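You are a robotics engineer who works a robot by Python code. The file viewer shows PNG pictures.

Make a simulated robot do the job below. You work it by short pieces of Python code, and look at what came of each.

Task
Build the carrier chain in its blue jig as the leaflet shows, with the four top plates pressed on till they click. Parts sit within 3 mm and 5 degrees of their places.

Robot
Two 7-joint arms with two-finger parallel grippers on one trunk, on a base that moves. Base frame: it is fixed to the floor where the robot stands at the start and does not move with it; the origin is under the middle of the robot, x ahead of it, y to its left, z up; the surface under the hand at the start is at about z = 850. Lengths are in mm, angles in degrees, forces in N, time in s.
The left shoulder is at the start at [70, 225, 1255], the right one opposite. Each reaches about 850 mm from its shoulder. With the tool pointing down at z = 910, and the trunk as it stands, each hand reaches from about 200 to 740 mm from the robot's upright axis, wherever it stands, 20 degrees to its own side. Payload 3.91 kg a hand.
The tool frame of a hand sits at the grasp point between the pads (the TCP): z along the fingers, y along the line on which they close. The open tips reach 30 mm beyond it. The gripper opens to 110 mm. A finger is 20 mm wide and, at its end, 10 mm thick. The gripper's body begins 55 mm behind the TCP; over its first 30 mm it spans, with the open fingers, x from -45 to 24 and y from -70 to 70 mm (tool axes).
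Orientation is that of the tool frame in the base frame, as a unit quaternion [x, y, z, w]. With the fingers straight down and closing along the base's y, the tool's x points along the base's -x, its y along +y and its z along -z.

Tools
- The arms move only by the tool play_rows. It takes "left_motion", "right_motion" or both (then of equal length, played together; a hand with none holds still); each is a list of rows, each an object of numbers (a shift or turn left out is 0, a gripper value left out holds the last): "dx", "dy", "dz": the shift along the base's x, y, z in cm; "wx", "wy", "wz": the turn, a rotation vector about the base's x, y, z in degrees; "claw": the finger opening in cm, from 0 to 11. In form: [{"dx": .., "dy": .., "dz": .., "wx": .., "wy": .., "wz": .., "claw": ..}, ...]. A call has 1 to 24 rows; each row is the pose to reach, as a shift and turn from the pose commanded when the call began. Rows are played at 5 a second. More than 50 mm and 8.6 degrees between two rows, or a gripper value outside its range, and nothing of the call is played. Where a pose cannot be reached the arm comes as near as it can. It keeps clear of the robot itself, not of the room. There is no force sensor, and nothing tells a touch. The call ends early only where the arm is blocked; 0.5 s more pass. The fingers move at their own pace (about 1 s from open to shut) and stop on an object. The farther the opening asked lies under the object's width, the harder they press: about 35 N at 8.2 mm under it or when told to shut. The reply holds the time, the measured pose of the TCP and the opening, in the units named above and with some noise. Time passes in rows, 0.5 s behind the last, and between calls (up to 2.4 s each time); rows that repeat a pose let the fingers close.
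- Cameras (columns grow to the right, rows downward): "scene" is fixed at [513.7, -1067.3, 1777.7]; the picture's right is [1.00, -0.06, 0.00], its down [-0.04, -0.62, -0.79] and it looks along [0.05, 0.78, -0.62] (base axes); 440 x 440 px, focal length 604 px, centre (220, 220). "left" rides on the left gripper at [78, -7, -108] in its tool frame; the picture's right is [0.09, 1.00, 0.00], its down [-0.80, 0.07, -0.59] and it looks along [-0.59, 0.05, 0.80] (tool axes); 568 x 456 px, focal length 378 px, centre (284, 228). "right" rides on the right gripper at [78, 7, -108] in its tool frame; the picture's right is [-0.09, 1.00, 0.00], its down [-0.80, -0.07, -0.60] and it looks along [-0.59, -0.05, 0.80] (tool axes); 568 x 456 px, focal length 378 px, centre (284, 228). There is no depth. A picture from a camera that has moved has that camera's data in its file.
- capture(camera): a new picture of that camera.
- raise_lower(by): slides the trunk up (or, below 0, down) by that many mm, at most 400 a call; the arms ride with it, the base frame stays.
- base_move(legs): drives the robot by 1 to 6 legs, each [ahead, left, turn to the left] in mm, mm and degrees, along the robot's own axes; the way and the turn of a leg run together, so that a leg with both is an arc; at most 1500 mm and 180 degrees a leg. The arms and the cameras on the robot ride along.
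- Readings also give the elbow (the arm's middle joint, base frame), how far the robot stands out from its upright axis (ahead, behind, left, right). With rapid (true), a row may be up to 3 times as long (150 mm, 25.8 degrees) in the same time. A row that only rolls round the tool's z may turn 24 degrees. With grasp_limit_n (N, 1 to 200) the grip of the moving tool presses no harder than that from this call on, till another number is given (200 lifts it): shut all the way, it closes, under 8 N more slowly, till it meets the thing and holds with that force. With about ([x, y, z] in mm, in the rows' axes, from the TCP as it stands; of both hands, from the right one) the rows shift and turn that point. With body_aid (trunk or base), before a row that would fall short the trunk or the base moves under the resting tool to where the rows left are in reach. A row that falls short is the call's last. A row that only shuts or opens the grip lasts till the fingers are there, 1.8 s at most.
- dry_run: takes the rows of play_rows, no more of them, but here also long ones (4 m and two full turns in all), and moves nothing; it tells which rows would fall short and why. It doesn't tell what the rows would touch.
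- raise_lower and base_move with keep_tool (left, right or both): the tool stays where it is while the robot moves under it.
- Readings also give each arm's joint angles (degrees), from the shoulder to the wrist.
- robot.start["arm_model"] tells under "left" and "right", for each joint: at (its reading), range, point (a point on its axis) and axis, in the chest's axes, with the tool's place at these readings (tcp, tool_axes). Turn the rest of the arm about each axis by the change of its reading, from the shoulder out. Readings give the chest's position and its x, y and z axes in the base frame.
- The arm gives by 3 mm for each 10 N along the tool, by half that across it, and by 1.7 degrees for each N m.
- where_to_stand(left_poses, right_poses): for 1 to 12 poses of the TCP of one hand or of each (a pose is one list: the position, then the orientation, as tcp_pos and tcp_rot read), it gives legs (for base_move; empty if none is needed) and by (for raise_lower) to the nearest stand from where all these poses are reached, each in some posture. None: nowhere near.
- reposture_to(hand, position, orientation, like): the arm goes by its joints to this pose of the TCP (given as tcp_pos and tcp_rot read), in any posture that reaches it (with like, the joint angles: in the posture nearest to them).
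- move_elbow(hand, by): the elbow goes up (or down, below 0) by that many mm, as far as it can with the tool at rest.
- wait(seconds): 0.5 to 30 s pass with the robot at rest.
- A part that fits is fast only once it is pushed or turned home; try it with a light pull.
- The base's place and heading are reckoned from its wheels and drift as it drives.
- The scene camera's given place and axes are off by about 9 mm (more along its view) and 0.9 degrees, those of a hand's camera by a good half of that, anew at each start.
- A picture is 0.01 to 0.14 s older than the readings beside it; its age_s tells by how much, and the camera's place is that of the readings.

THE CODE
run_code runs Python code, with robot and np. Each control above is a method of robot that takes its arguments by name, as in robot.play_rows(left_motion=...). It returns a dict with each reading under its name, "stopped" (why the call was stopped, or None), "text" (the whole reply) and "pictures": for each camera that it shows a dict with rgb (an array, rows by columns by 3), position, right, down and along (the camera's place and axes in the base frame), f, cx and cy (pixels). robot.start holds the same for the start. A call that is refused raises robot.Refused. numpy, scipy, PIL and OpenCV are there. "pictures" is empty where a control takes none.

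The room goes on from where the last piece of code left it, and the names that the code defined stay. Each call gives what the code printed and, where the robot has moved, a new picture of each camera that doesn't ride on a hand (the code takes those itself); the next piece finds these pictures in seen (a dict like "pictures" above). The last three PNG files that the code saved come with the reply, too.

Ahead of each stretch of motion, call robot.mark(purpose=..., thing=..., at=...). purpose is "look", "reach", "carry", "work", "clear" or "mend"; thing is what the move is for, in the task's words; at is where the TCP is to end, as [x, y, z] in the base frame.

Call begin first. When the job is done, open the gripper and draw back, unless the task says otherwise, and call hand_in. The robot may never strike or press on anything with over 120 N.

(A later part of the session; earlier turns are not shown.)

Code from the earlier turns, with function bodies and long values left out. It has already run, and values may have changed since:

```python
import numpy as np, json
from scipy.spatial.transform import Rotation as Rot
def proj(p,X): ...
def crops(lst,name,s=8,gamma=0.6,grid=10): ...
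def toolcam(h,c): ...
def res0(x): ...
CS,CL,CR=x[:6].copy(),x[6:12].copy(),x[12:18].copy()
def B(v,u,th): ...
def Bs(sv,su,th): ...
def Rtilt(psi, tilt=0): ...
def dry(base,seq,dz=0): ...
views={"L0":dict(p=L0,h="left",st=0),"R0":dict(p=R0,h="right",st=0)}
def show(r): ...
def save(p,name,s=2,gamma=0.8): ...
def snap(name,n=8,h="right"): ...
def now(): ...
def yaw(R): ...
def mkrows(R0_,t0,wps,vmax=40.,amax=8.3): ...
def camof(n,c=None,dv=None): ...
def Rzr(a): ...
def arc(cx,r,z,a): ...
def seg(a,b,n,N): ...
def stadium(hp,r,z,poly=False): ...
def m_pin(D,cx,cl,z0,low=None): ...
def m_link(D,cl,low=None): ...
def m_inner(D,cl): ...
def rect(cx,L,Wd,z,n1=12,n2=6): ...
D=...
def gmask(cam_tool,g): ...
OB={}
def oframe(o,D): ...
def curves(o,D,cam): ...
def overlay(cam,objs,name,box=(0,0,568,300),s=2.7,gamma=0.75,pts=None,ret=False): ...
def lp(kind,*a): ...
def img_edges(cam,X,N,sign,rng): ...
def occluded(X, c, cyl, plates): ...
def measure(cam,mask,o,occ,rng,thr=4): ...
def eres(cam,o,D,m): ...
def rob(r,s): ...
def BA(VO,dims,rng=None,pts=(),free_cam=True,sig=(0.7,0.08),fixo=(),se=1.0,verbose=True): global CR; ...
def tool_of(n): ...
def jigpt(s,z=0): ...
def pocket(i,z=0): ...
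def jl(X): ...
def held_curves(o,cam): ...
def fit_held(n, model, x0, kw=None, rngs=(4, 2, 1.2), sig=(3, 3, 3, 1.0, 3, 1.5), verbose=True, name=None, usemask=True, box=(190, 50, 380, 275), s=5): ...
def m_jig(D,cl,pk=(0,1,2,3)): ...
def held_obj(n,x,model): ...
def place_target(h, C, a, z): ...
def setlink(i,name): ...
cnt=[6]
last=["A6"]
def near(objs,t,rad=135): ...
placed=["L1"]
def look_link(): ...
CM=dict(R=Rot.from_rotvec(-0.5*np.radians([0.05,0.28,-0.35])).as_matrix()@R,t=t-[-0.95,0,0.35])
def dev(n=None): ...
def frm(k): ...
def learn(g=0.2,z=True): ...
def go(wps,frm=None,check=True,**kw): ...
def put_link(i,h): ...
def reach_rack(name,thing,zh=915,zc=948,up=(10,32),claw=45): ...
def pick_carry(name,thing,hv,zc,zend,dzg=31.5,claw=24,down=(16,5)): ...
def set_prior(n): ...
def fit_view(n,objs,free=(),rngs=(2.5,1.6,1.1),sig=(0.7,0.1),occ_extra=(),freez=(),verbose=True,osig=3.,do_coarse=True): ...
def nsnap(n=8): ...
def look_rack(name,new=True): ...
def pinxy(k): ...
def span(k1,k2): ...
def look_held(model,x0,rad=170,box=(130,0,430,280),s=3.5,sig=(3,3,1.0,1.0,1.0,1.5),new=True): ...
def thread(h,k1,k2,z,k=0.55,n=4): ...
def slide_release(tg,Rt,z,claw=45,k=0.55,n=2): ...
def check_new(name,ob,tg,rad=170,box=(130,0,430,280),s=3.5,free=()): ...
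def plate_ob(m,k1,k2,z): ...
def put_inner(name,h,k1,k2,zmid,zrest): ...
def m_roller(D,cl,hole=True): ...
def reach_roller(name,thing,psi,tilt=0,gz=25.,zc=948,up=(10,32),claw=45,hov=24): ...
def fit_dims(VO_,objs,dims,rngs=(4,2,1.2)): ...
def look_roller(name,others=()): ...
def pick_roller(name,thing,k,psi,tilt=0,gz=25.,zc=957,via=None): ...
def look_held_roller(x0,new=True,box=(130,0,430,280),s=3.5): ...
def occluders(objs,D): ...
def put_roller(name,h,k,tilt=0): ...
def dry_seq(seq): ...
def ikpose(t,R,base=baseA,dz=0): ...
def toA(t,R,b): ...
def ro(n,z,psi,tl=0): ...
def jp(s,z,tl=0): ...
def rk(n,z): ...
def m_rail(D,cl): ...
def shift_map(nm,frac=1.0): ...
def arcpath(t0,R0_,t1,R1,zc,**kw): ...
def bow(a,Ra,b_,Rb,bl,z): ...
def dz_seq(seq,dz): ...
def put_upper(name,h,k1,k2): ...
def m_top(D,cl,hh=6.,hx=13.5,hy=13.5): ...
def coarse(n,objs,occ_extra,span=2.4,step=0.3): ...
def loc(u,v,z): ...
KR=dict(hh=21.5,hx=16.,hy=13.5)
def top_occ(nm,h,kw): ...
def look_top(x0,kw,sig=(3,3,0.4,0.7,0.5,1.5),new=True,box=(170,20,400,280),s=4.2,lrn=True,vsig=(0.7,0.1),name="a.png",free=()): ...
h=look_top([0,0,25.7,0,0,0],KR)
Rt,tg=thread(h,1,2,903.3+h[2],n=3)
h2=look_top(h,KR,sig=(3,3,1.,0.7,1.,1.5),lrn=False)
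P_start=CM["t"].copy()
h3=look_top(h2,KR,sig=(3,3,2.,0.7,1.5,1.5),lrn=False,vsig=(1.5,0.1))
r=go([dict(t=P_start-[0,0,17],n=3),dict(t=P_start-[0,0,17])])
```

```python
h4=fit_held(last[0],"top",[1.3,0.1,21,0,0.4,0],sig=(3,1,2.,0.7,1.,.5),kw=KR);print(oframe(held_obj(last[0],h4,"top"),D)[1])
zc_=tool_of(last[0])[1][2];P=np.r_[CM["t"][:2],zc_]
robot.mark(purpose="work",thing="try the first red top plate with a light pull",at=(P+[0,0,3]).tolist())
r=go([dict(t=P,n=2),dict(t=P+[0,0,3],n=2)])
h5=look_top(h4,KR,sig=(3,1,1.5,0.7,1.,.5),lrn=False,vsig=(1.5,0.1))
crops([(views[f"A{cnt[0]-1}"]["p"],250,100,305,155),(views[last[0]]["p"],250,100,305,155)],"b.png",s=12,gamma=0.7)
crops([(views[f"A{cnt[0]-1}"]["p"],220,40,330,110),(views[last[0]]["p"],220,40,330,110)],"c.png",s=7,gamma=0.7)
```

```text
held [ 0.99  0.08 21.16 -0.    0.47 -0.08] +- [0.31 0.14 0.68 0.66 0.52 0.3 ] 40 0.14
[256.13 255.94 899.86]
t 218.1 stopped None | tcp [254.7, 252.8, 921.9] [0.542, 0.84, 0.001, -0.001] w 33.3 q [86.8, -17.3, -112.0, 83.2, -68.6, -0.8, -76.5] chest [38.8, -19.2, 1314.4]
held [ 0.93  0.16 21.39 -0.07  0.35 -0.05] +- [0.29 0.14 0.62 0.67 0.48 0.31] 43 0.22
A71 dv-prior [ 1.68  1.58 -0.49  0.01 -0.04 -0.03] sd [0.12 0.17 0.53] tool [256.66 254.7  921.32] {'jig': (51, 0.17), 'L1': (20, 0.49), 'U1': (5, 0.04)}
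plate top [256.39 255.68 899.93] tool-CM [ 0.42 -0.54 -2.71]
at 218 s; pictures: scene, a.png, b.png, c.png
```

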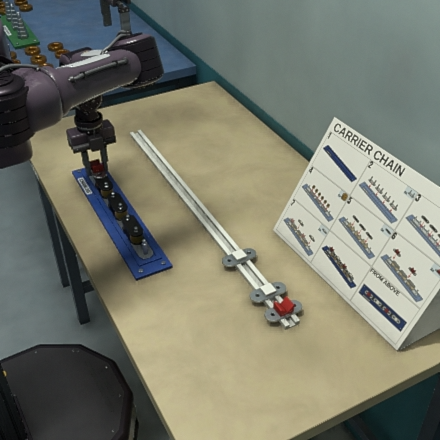

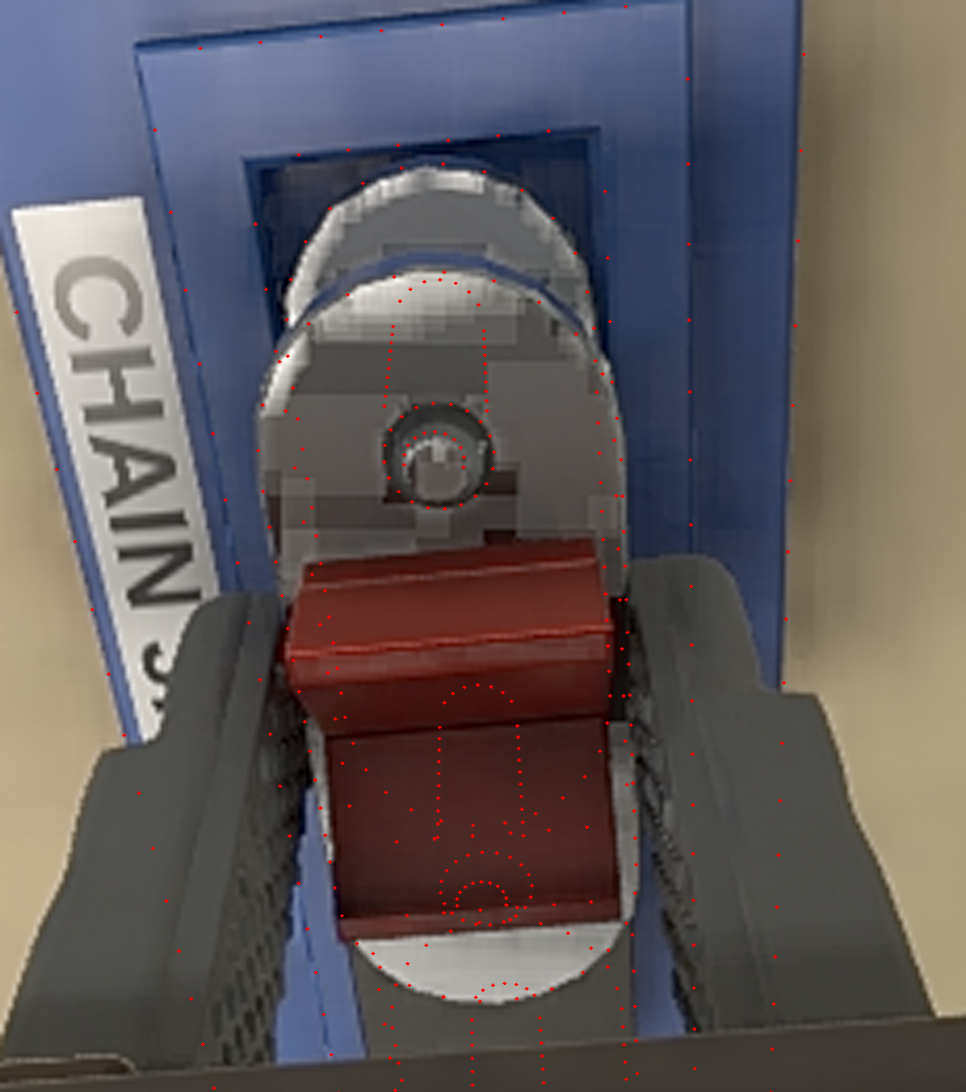

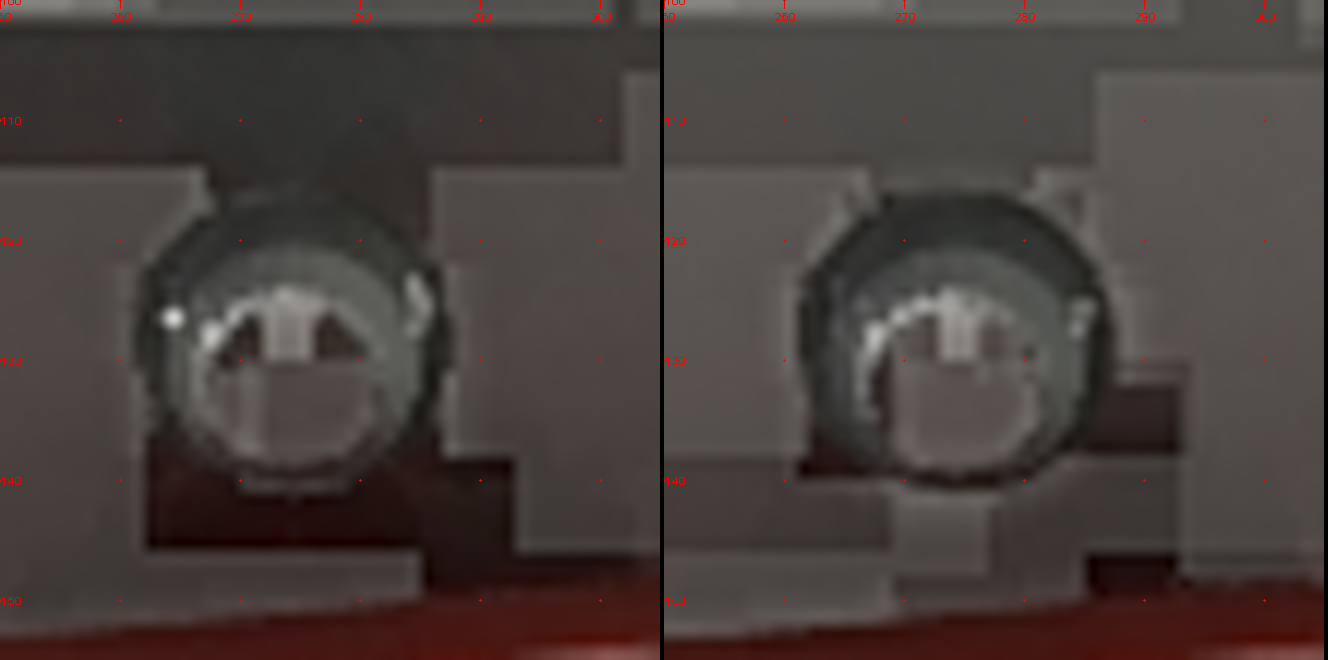

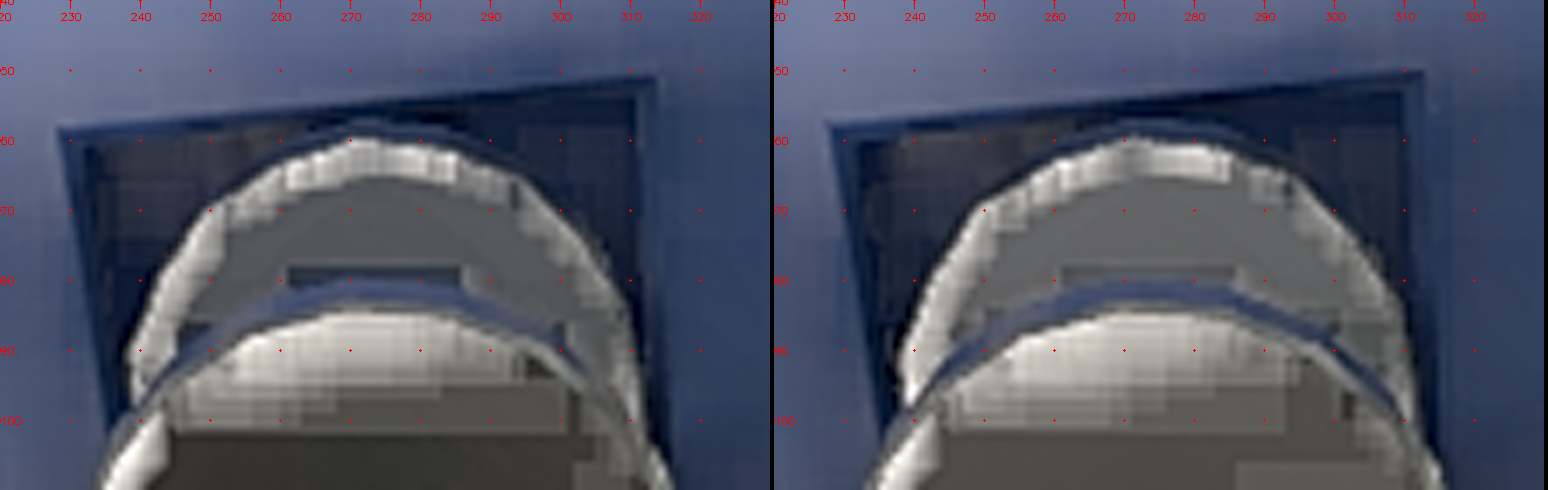

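```python
r=go([dict(t=P+[0,0,6],n=2)])
h6=look_top(h5,KR,sig=(3,1,1.5,0.7,1.,.5),lrn=False,vsig=(1.5,0.1))
crops([(views[f"A{cnt[0]-1}"]["p"],250,100,305,155),(views[last[0]]["p"],250,100,305,155)],"b.png",s=12,gamma=0.7)
crops([(views[f"A{cnt[0]-1}"]["p"],220,40,330,110),(views[last[0]]["p"],220,40,330,110)],"c.png",s=7,gamma=0.7)
```

```text
t 218.7 stopped None | tcp [253.7, 253.3, 925.4] [0.542, 0.84, 0.001, -0.001] w 33.3 q [87.1, -17.2, -111.6, 83.7, -68.8, -0.8, -76.2] chest [39.2, -19.4, 1314.7]
held [ 0.63  0.11 21.96 -0.12  1.01 -0.06] +- [0.31 0.15 0.66 0.66 0.49 0.33] 43 0.27
A72 dv-prior [ 2.35  1.02  0.03  0.01 -0.02 -0.02] sd [0.14 0.18 0.54] tool [256.54 254.2  924.52] {'jig': (51, 0.11), 'L1': (15, 0.53), 'U1': (6, 0.4)}
plate top [256.35 254.91 902.57] tool-CM [ 0.3  -1.04 -2.5 ]
at 219 s; pictures: scene, a.png, b.png, c.png
```

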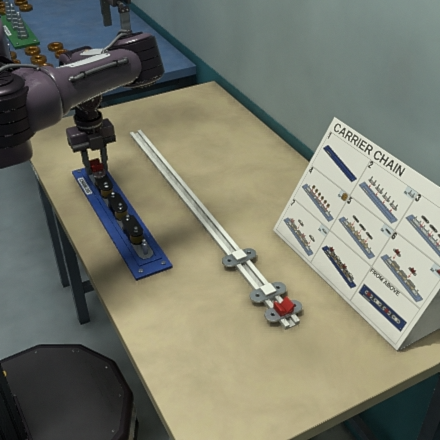

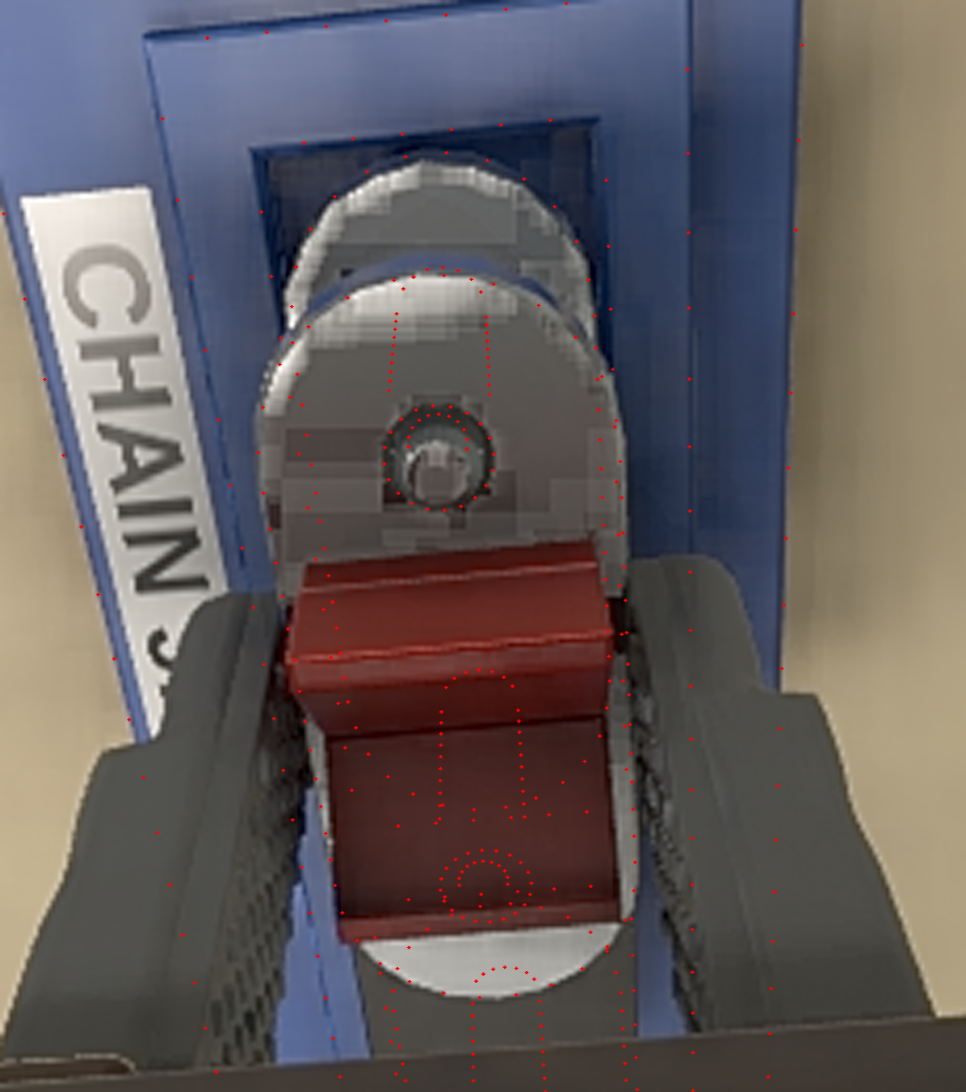

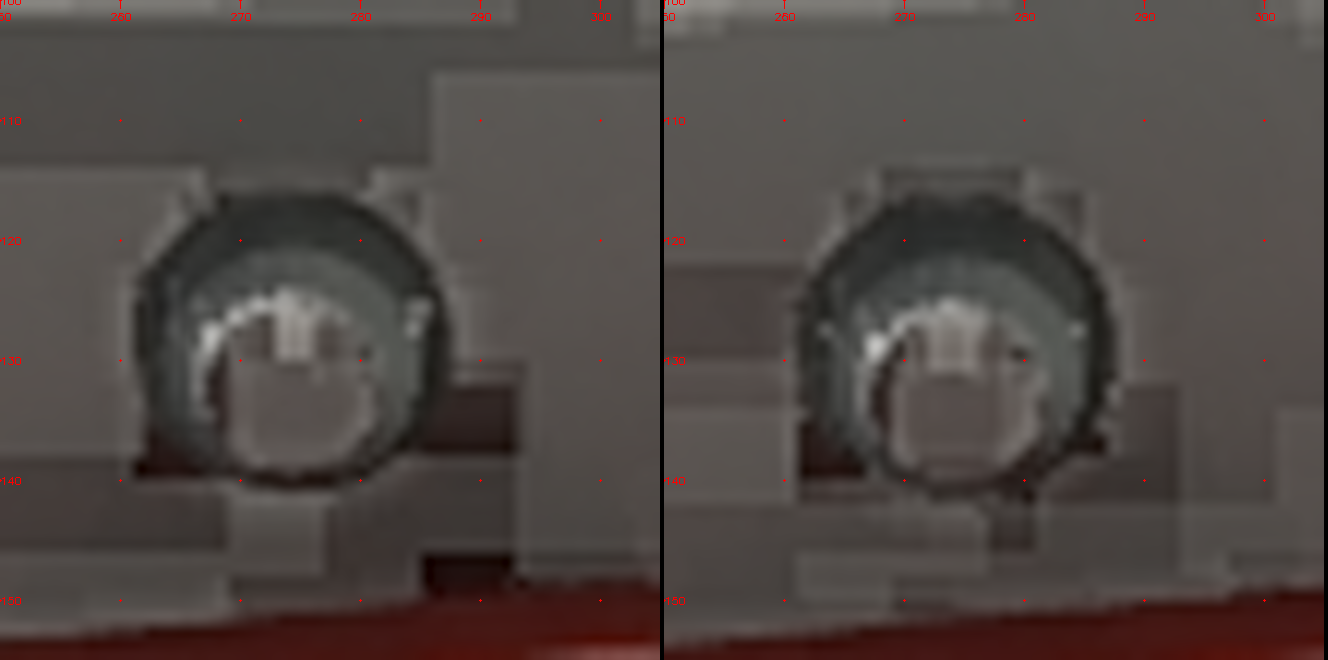

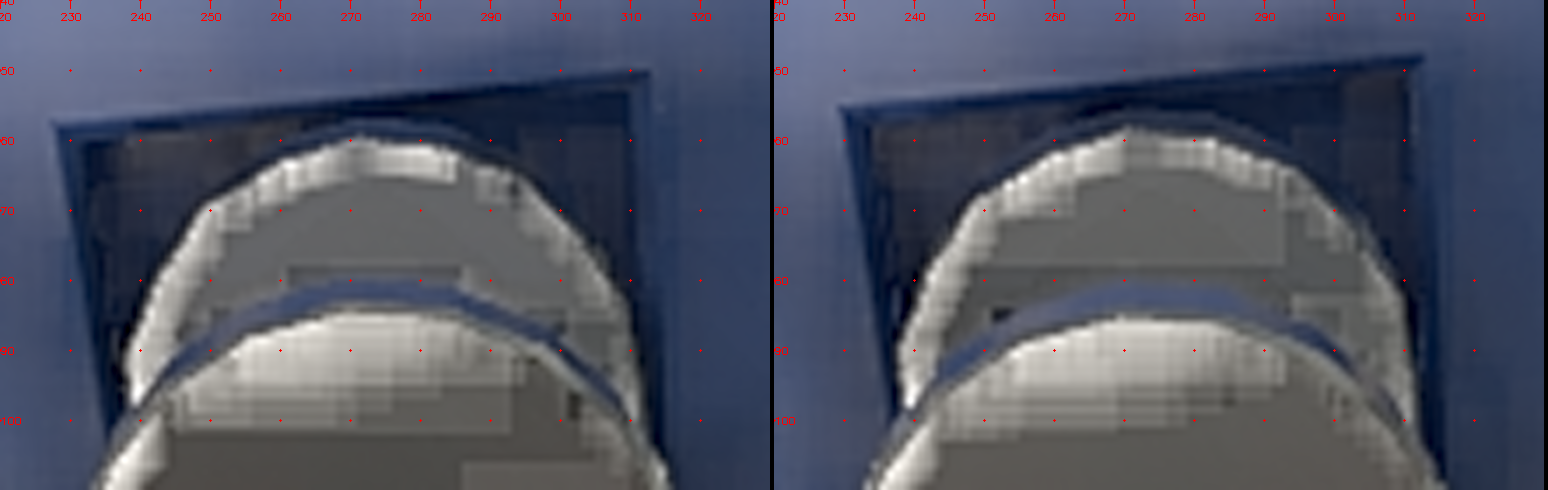

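```python
def set_back(P,name,k1,k2,kw):
    robot.mark(purpose="clear",thing="top plate: set the link back and let go",at=P.tolist())
    go([dict(t=P-[0,0,0.8],n=3),dict(t=P-[0,0,0.8],claw=45)])
    ob=plate_ob("top",k1,k2,900.0);ob["kw"]=kw;OB[name]=ob
    if name not in placed: placed.append(name)
    nm=nsnap(12);objs=["jig"]+near(placed,P,170)
    hh=[dict(m="roller",R=np.eye(3),t=np.array([ob["x"],ob["y"],900+kw["hh"]]))] if False else []
    cam=fit_view(nm,objs,free=[name],freez=[name],osig=1.5);print("in jig",jl(oframe(OB[name],D)[1]));learn(z=False)
    overlay(cam,["jig",name]+[o for o in objs if o[0]=="L"],"a.png",box=(170,20,400,280),s=4.2,gamma=0.7)
set_back(P,"T1",1,2,KR)
crops([(views["A70"]["p"],220,40,330,145),(views[last[0]]["p"],220,40,330,145)],"c.png",s=7,gamma=0.7)
```

```text
t 220.0 stopped None | tcp [256.2, 252.3, 920.5] [0.542, 0.84, -0.001, 0.002] w 44.6 q [86.7, -17.7, -112.3, 82.5, -68.8, -0.6, -76.7] chest [39.9, -22.4, 1315.4]
A73 dv-prior [ 1.07 -0.24  0.22  0.01 -0.05 -0.03] sd [0.11 0.15 0.42] tool [257.28 253.83 920.68] {'jig': (54, 0.29), 'L1': (23, 0.45), 'U1': (9, 0.19), 'T1': (46, 0.28)}
   T1 [256.03 255.86 899.86] 114.73
in jig [149.69   0.06  36.54]
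dev [ 1.04 -1.41  0.46] [-0.19 -0.27 -0.12]
at 220 s; pictures: scene, a.png, c.png
```

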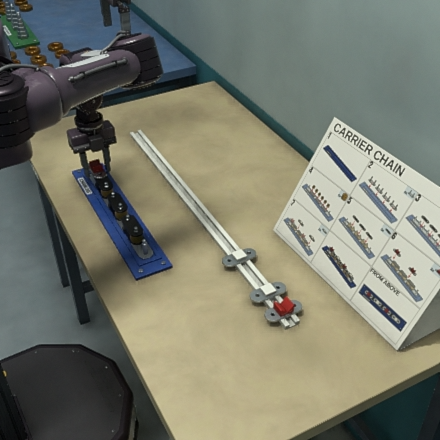

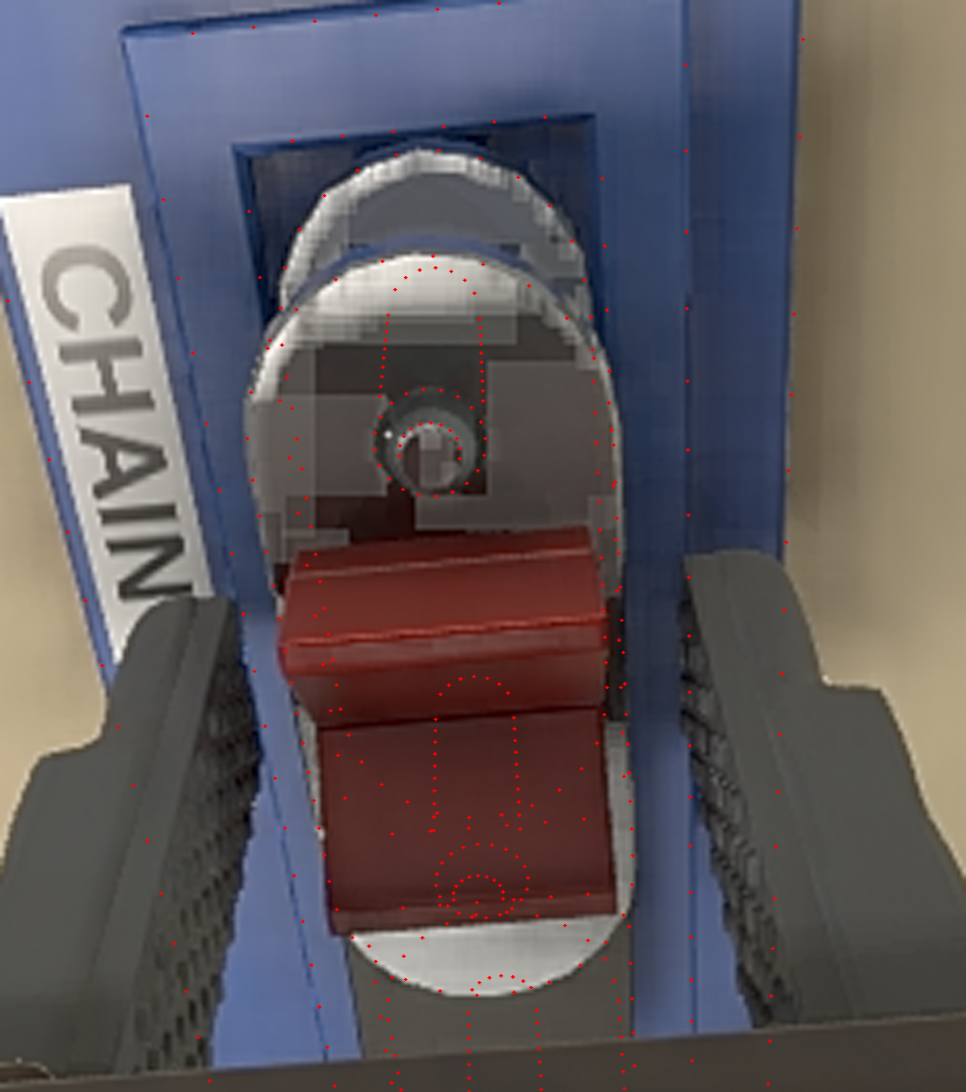

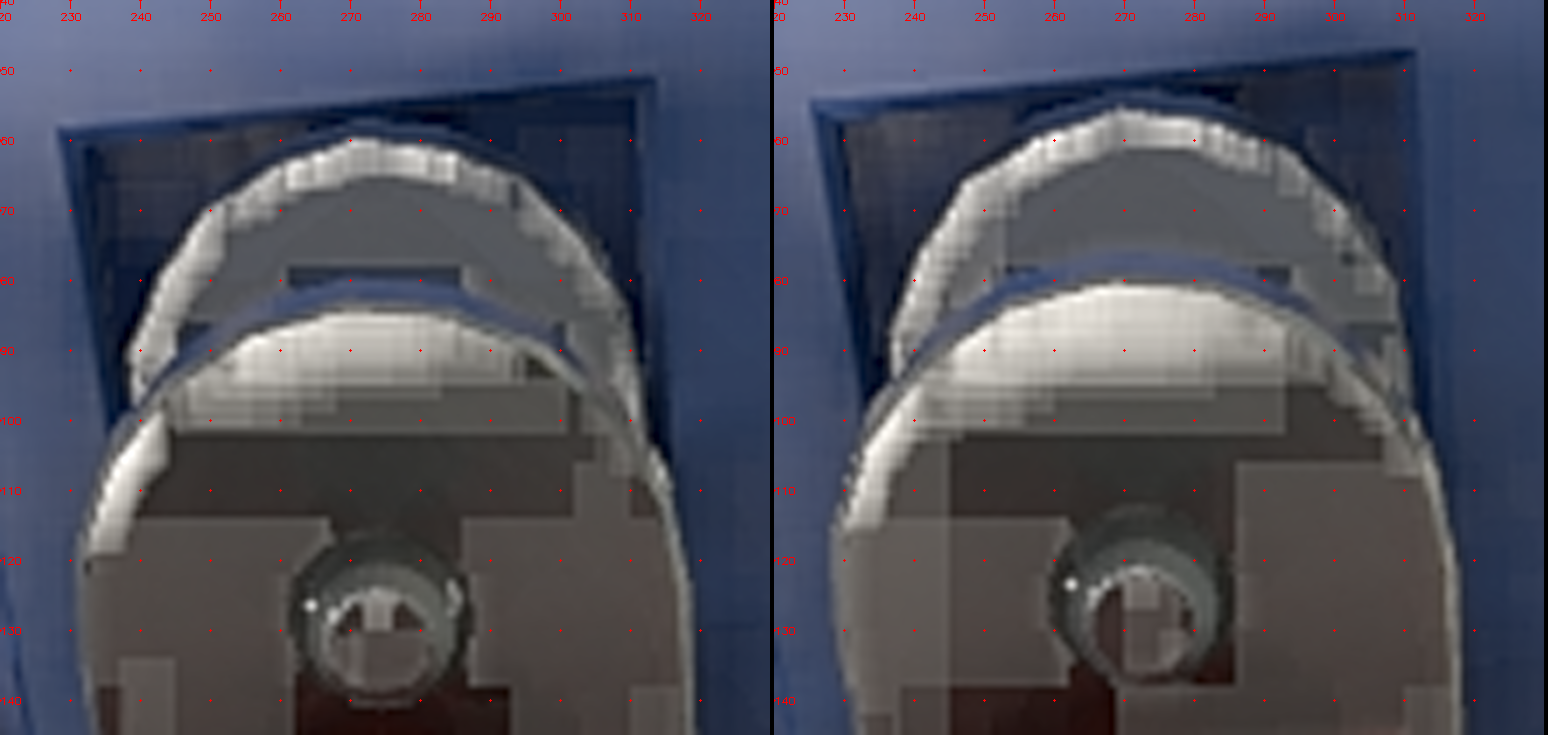

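```python
reach_rack("r2","second red top plate",zh=918,zc=964,up=(14,40))
```

```text
t 225.3 stopped None | tcp [672.5, -236.6, 919.9] [0.978, 0.21, 0.002, 0.0] w 44.6 q [92.6, 65.1, -121.4, 77.3, -61.3, 7.1, -73.7] chest [40.3, -24.5, 1319.9]
A74 dv-prior [-0.4  -0.39  0.04 -0.02 -0.   -0.01] sd [0.29 0.5  0.32] tool [ 672.33 -236.16  918.54] {'w2': (48, 0.11), 'r2': (57, 0.16), 'rail': (65, 0.07)}
   w2 [ 648.5  -180.37  866.05] 24.36
   r2 [ 673.03 -235.11  866.05] 24.11
dev [-0.76 -0.69  0.54] [ 0.12 -0.24 -0.07]
at 225 s; pictures: scene, a.png
```

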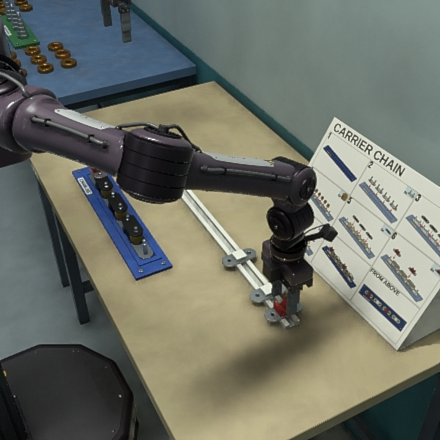

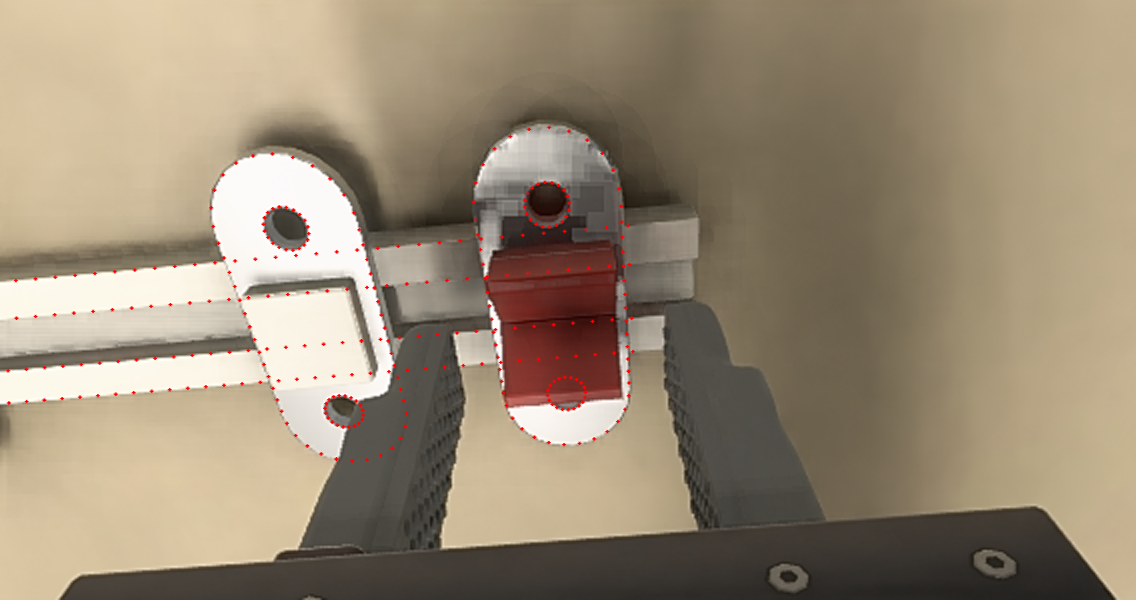

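```python
C,a,_=span(5,6)
pick_carry("r2","second red top plate onto link 3",C+[0,0,937],953,926,down=(9,3),dzg=31.2)
h=look_top([0,0.1,25.9,0,0.3,0.1],KR,sig=(3,0.3,0.4,0.5,0.5,0.3),free=["L3"])
```

```text
t 227.0 stopped None | tcp [672.7, -235.5, 892.6] [0.978, 0.21, -0.001, -0.001] w 33.4 q [88.5, 62.8, -121.5, 74.1, -57.7, 8.0, -73.6] chest [40.4, -24.5, 1319.9]
t 231.4 stopped None | tcp [336.9, 73.8, 936.3] [0.544, 0.839, 0.0, -0.002] w 33.4 q [92.2, 19.3, -116.0, 119.9, -66.6, -10.6, -79.3] chest [39.3, -22.5, 1314.1]
held [ 0.3   0.09 25.83 -0.05  0.25  0.04] +- [0.16 0.11 0.33 0.48 0.29 0.22] 46 0.18
A75 dv-prior [ 1.    0.46 -0.55 -0.   -0.02  0.02] sd [0.3  0.64 0.42] tool [337.69  73.89 936.31] {'jig': (33, 0.14), 'U3': (9, 0.24), 'U2': (21, 0.36)}
   L3 [337.34  73.69 864.25] 114.15
plate top [337.56  74.19 910.47] tool-CM [ 0.35  0.19 -0.69]
dev [ 0.35  0.19 -0.69] [-0.03  0.21 -0.03]
at 231 s; pictures: scene, a.png
```

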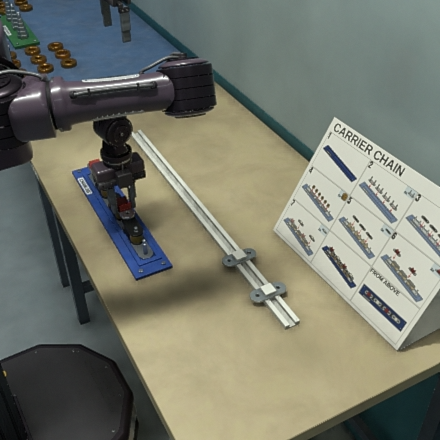

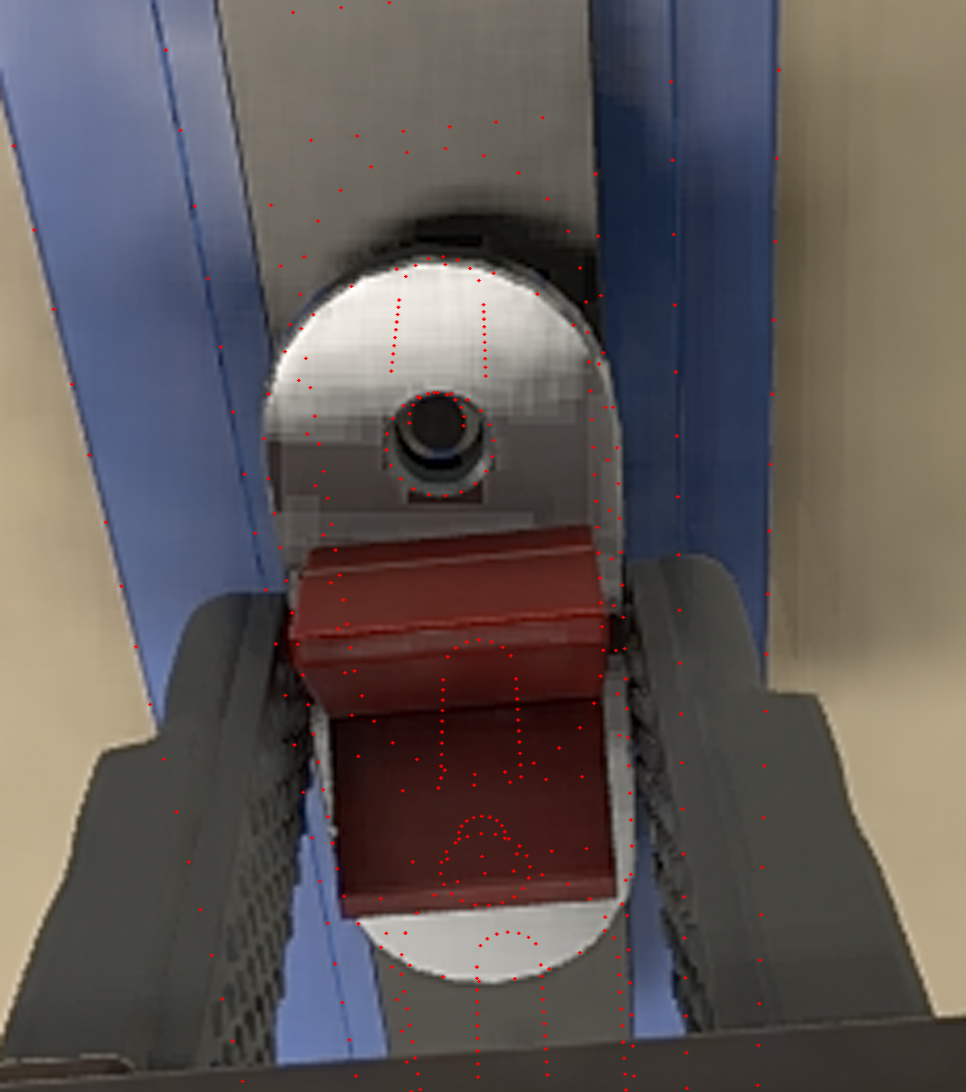

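```python
def start_top(h,k1,k2,kw):
    Rt,tg=thread(h,k1,k2,903.0+h[2],n=3)
    h2=look_top(h,kw,sig=(3,0.3,1.,0.5,1.,0.3),lrn=False);off=tool_of(last[0])[1]-tg;print("off",off)
    crops([(views["A68"]["p"],250,95,305,150),(views[last[0]]["p"],250,95,305,150)],"b.png",s=11,gamma=0.7)
    return h2,off
h2,off=start_top(h,5,6,KR)
```

```text
correction [-0.31 -0.51 -7.47] 0.13342602008171411
t 232.5 stopped None | tcp [335.8, 71.5, 929.3] [0.544, 0.839, 0.001, -0.002] w 33.4 q [91.3, 19.2, -116.8, 119.3, -65.9, -11.7, -79.9] chest [39.6, -22.3, 1314.1]
held [ 0.43  0.12 25.56 -0.07  0.42  0.01] +- [0.28 0.12 0.61 0.48 0.47 0.24] 44 0.17
A76 dv-prior [ 0.37  0.78 -0.48 -0.   -0.    0.02] sd [0.12 0.19 0.39] tool [337.17  73.41 928.43] {'jig': (32, 0.09), 'L3': (10, 0.13), 'U3': (8, 0.37), 'U2': (20, 0.25)}
plate top [337.08  73.92 902.87] tool-CM [-0.05  0.12 -0.71]
off [-0.2   0.03 -0.4 ]
at 232 s; pictures: scene, a.png, b.png
```

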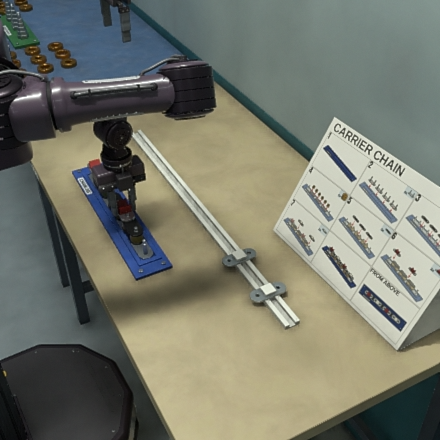

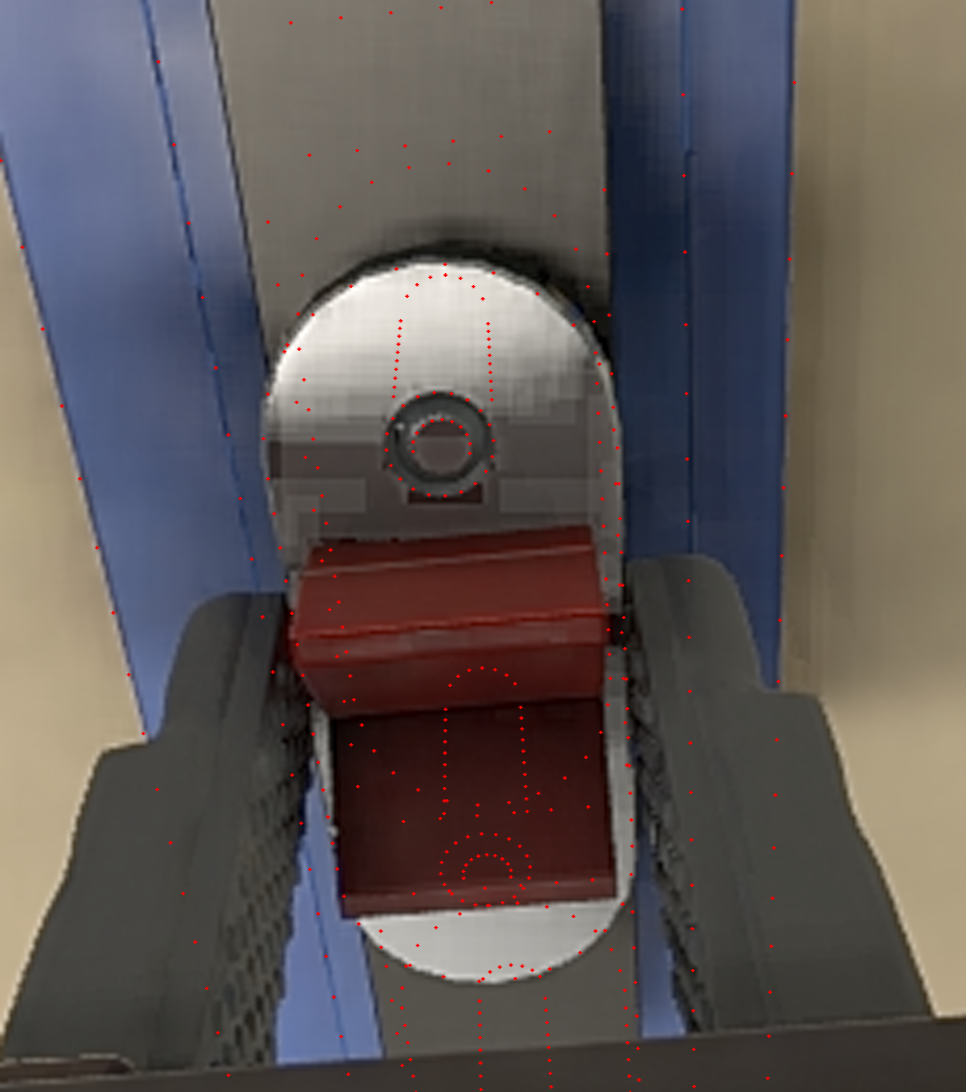

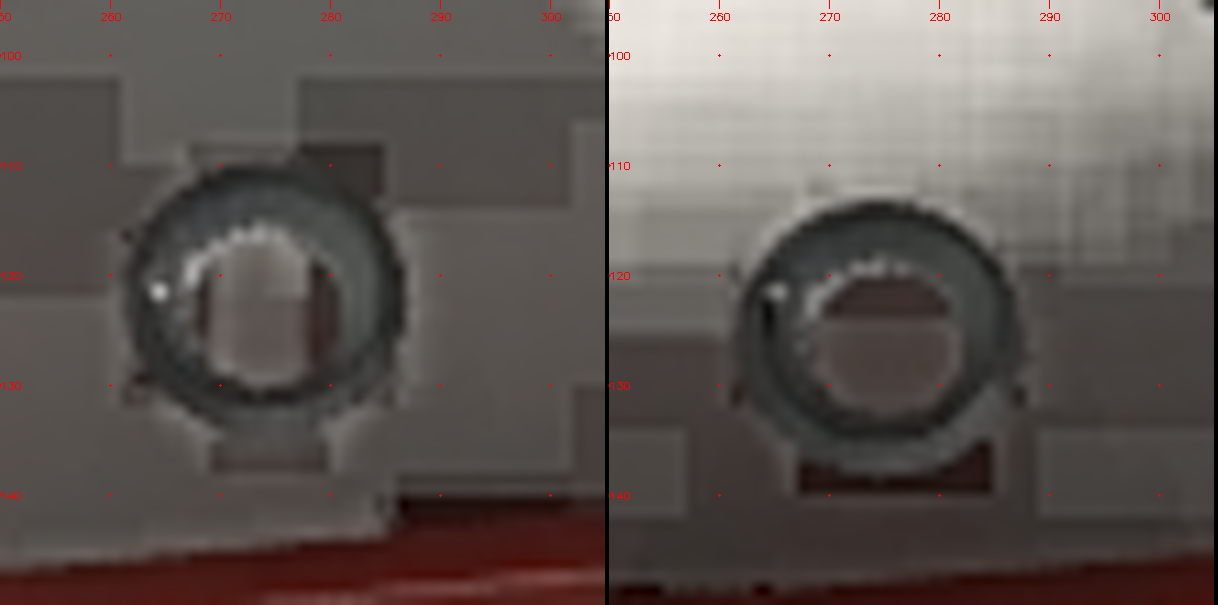

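```python
def hole_crop(n,h,r=22):
    F=np.diag([1.,-1,-1]);c=toolcam("right",CR);uv=proj(c,h[:3]+Rot.from_rotvec(np.radians(h[3:])).as_matrix()@[25,0,0])
    u,v=int(round(uv[0])),int(round(uv[1]));return (views[n]["p"],u-r,v-r,u+r,v+r)
def press_pull(h2,kw,thing,over=9.6,pull=6.):
    n0=last[0];top=oframe(held_obj(n0,h2,"top"),D)[1][2];P0_=CM["t"].copy();seat=tool_of(n0)[1][2]-(top-899.9)
    robot.mark(purpose="work",thing=f"press the {thing} till it clicks",at=[float(P0_[0]),float(P0_[1]),float(seat)])
    Pp=P0_-[0,0,top-899.9+over];go([dict(t=Pp,n=4),dict(t=Pp)])
    h3=look_top(h2-[0,0,0.8,0,0,0],kw,sig=(3,0.3,2.,0.5,1.,0.3),lrn=False,vsig=(1.5,0.1));n1=last[0]
    top=oframe(held_obj(n1,h3,"top"),D)[1][2];assert abs(top-899.9)<1.3,"not down"
    P=np.r_[CM["t"][:2],tool_of(n1)[1][2]]
    robot.mark(purpose="work",thing=f"try the {thing} with a light pull",at=(P+[0,0,3]).tolist())
    go([dict(t=P,n=2),dict(t=P+[0,0,pull],n=3)])
    h4=look_top(h3,kw,sig=(3,0.3,1.5,0.5,1.,0.3),lrn=False,vsig=(1.5,0.1));n2=last[0]
    crops([hole_crop(n0,h2),hole_crop(n1,h3),hole_crop(n2,h4)],"b.png",s=11,gamma=0.7)
    return P,h3,h4
P,h3,h4=press_pull(h2,KR,"second red top plate")
```

```text
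t 233.5 stopped None | tcp [336.4, 71.7, 926.9] [0.543, 0.84, 0.002, 0.001] w 33.4 q [90.8, 18.9, -117.1, 118.5, -65.6, -12.1, -80.4] chest [38.3, -23.2, 1314.5]
held [ 0.55  0.17 25.16 -0.07  0.43  0.02] +- [0.34 0.13 0.79 0.49 0.58 0.25] 39 0.27
A77 dv-prior [ 2.42 -0.27 -1.03 -0.01 -0.    0.02] sd [0.13 0.22 0.44] tool [338.15  71.71 925.36] {'jig': (34, 0.1), 'L3': (8, 0.17), 'U3': (7, 0.42), 'U2': (21, 0.33)}
plate top [338.12  72.36 900.2 ] tool-CM [ 0.93 -1.58  8.79]
t 235.1 stopped None | tcp [335.1, 72.1, 932.1] [0.544, 0.839, 0.0, -0.001] w 33.4 q [91.5, 19.3, -116.4, 119.5, -66.3, -11.3, -79.7] chest [40.6, -22.2, 1314.2]
held [ 0.4   0.1  25.28 -0.06  0.39  0.02] +- [0.3  0.12 0.66 0.48 0.5  0.22] 46 0.19
A78 dv-prior [ 2.27  1.01 -0.34 -0.01  0.02  0.03] sd [0.38 0.86 0.44] tool [337.55  72.89 930.96] {'jig': (31, 0.1), 'U3': (9, 0.19), 'U2': (22, 0.22)}
plate top [337.41  73.3  905.69] tool-CM [ 0.32 -0.4  -0.39]
at 235 s; pictures: scene, a.png, b.png
```

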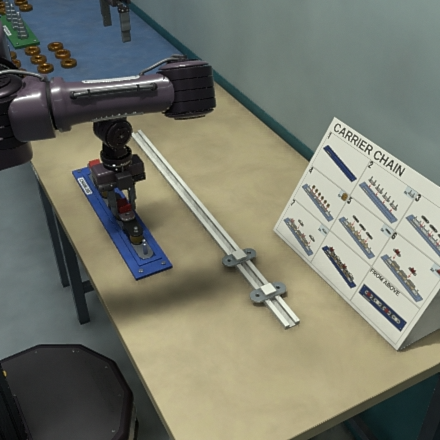

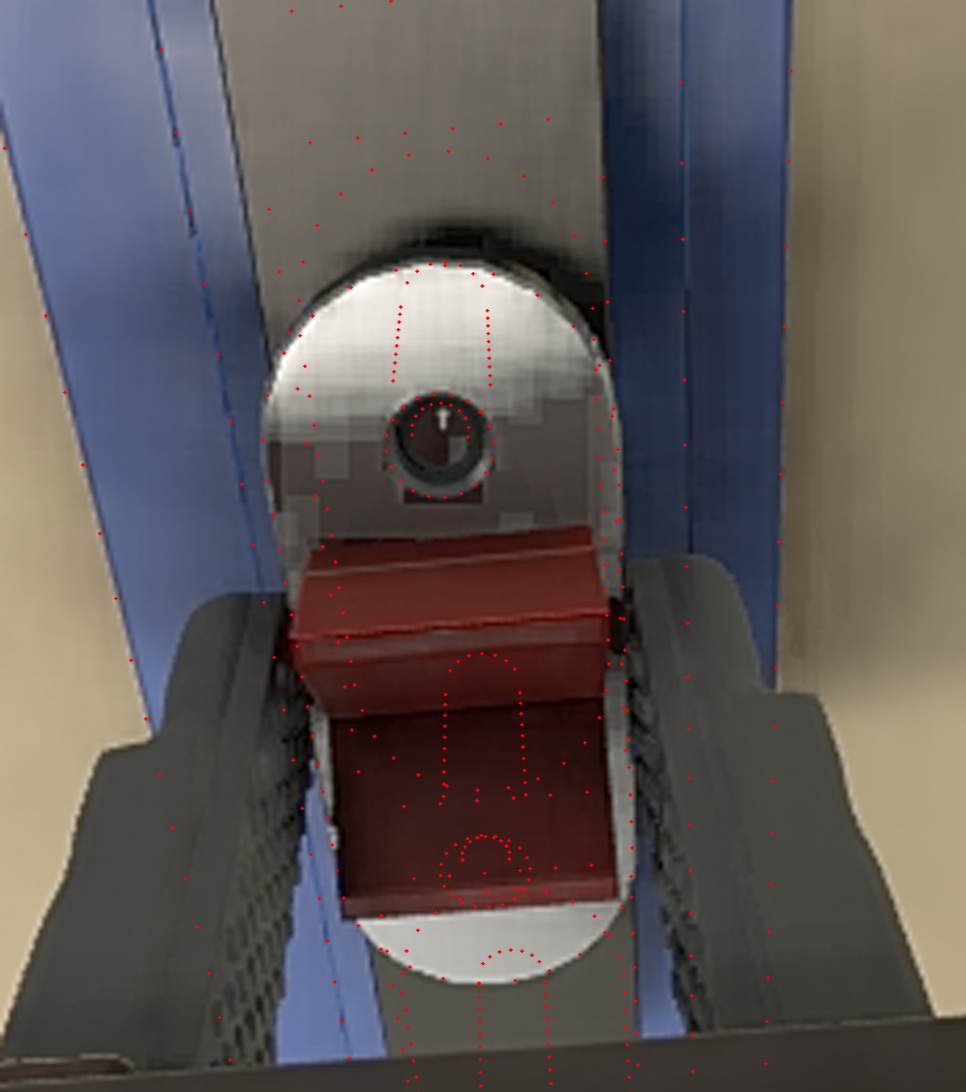

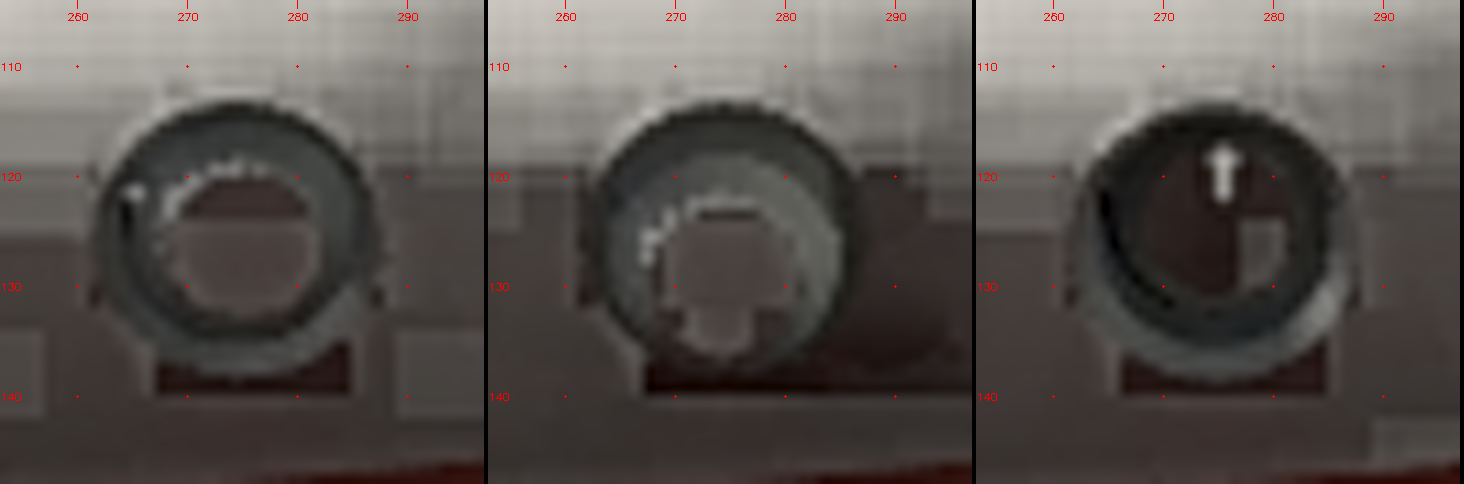

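```python
robot.mark(purpose="mend",thing="lift the second red top plate clear to press it again",at=[float(CM["t"][0]),float(CM["t"][1]),941.])
go([dict(t=np.r_[CM["t"][:2],941.],n=2)])
def occluded(X,c,cyl,plates):
    out=np.zeros(len(X),bool);d=c-X
    for x,y,r,z0,z1 in cyl:
        s=np.clip(((np.array([x,y])-X[:,:2])*d[:,:2]).sum(1)/(d[:,:2]**2).sum(1),np.maximum((z0-X[:,2])/d[:,2],0),np.maximum((z1-X[:,2])/d[:,2],0))
        out|=(np.linalg.norm(X[:,:2]+s[:,None]*d[:,:2]-[x,y],axis=1)<r)&(X[:,2]<z1)&(np.linalg.norm(X[:,:2]-[x,y],axis=1)>r-0.7)
    for R,t,hp,r in plates:
        Xl=(X-t)@R;dl=d@R;s=-Xl[:,2]/dl[:,2];Q=Xl+s[:,None]*dl
        thru=(np.hypot(np.abs(Q[:,0])-hp,Q[:,1])<3.9)&(hp>0)
        out|=(Xl[:,2]<-0.8)&(np.hypot(np.maximum(np.abs(Q[:,0])-hp,0),Q[:,1])<r)&~thru
    return out
def m_pin(D,cx,cl,z0,low=None):
    out=[];az=np.degrees(np.arctan2(cl[1],cl[0]-cx));dist=np.hypot(cl[1],cl[0]-cx)
    da=np.degrees(np.arccos(min(0.9,D["pr"]/dist)))
    for s in(1,-1):
        a=np.radians(az+s*da);n=np.array([np.cos(a),np.sin(a),0]);b=np.array([cx,0,0])+n*D["pr"]
        out.append((*seg(b+[0,0,z0+1],b+[0,0,z0+D["sh"]-1],10,n),0,1.,"shank"))
    out.append((*arc(cx,D["pr"],z0,az+np.linspace(-60,60,7)),0,1.,"foot"))
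    out.append((*arc(cx,D["tr"],z0+D["ph"],az+np.arange(-170,180,20.)),0,1.,"tip"))
    return out
h=look_top(h4,KR,sig=(3,0.3,0.5,0.5,0.5,0.3),box=(130,0,430,280),s=3.8)
```

```text
t 235.9 stopped None | tcp [336.3, 72.2, 941.3] [0.545, 0.838, -0.001, -0.002] w 33.4 q [92.5, 19.6, -115.4, 120.6, -67.2, -10.2, -78.8] chest [40.7, -22.3, 1314.1]
held [ 0.35  0.12 25.37 -0.08  0.38  0.04] +- [0.18 0.11 0.38 0.48 0.31 0.22] 45 0.22
A79 dv-prior [ 0.17  0.61 -0.39 -0.01  0.02 -0.01] sd [0.15 0.22 0.43] tool [336.68  73.3  940.87] {'jig': (29, 0.14), 'L3': (5, 0.04), 'U3': (6, 0.2), 'U2': (22, 0.3)}
plate top [336.54  73.73 915.5 ] tool-CM [-0.55  0.01 -0.13]
dev [-0.55  0.01 -0.13] [ 0.12  0.33 -0.17]
at 236 s; pictures: scene, a.png
```

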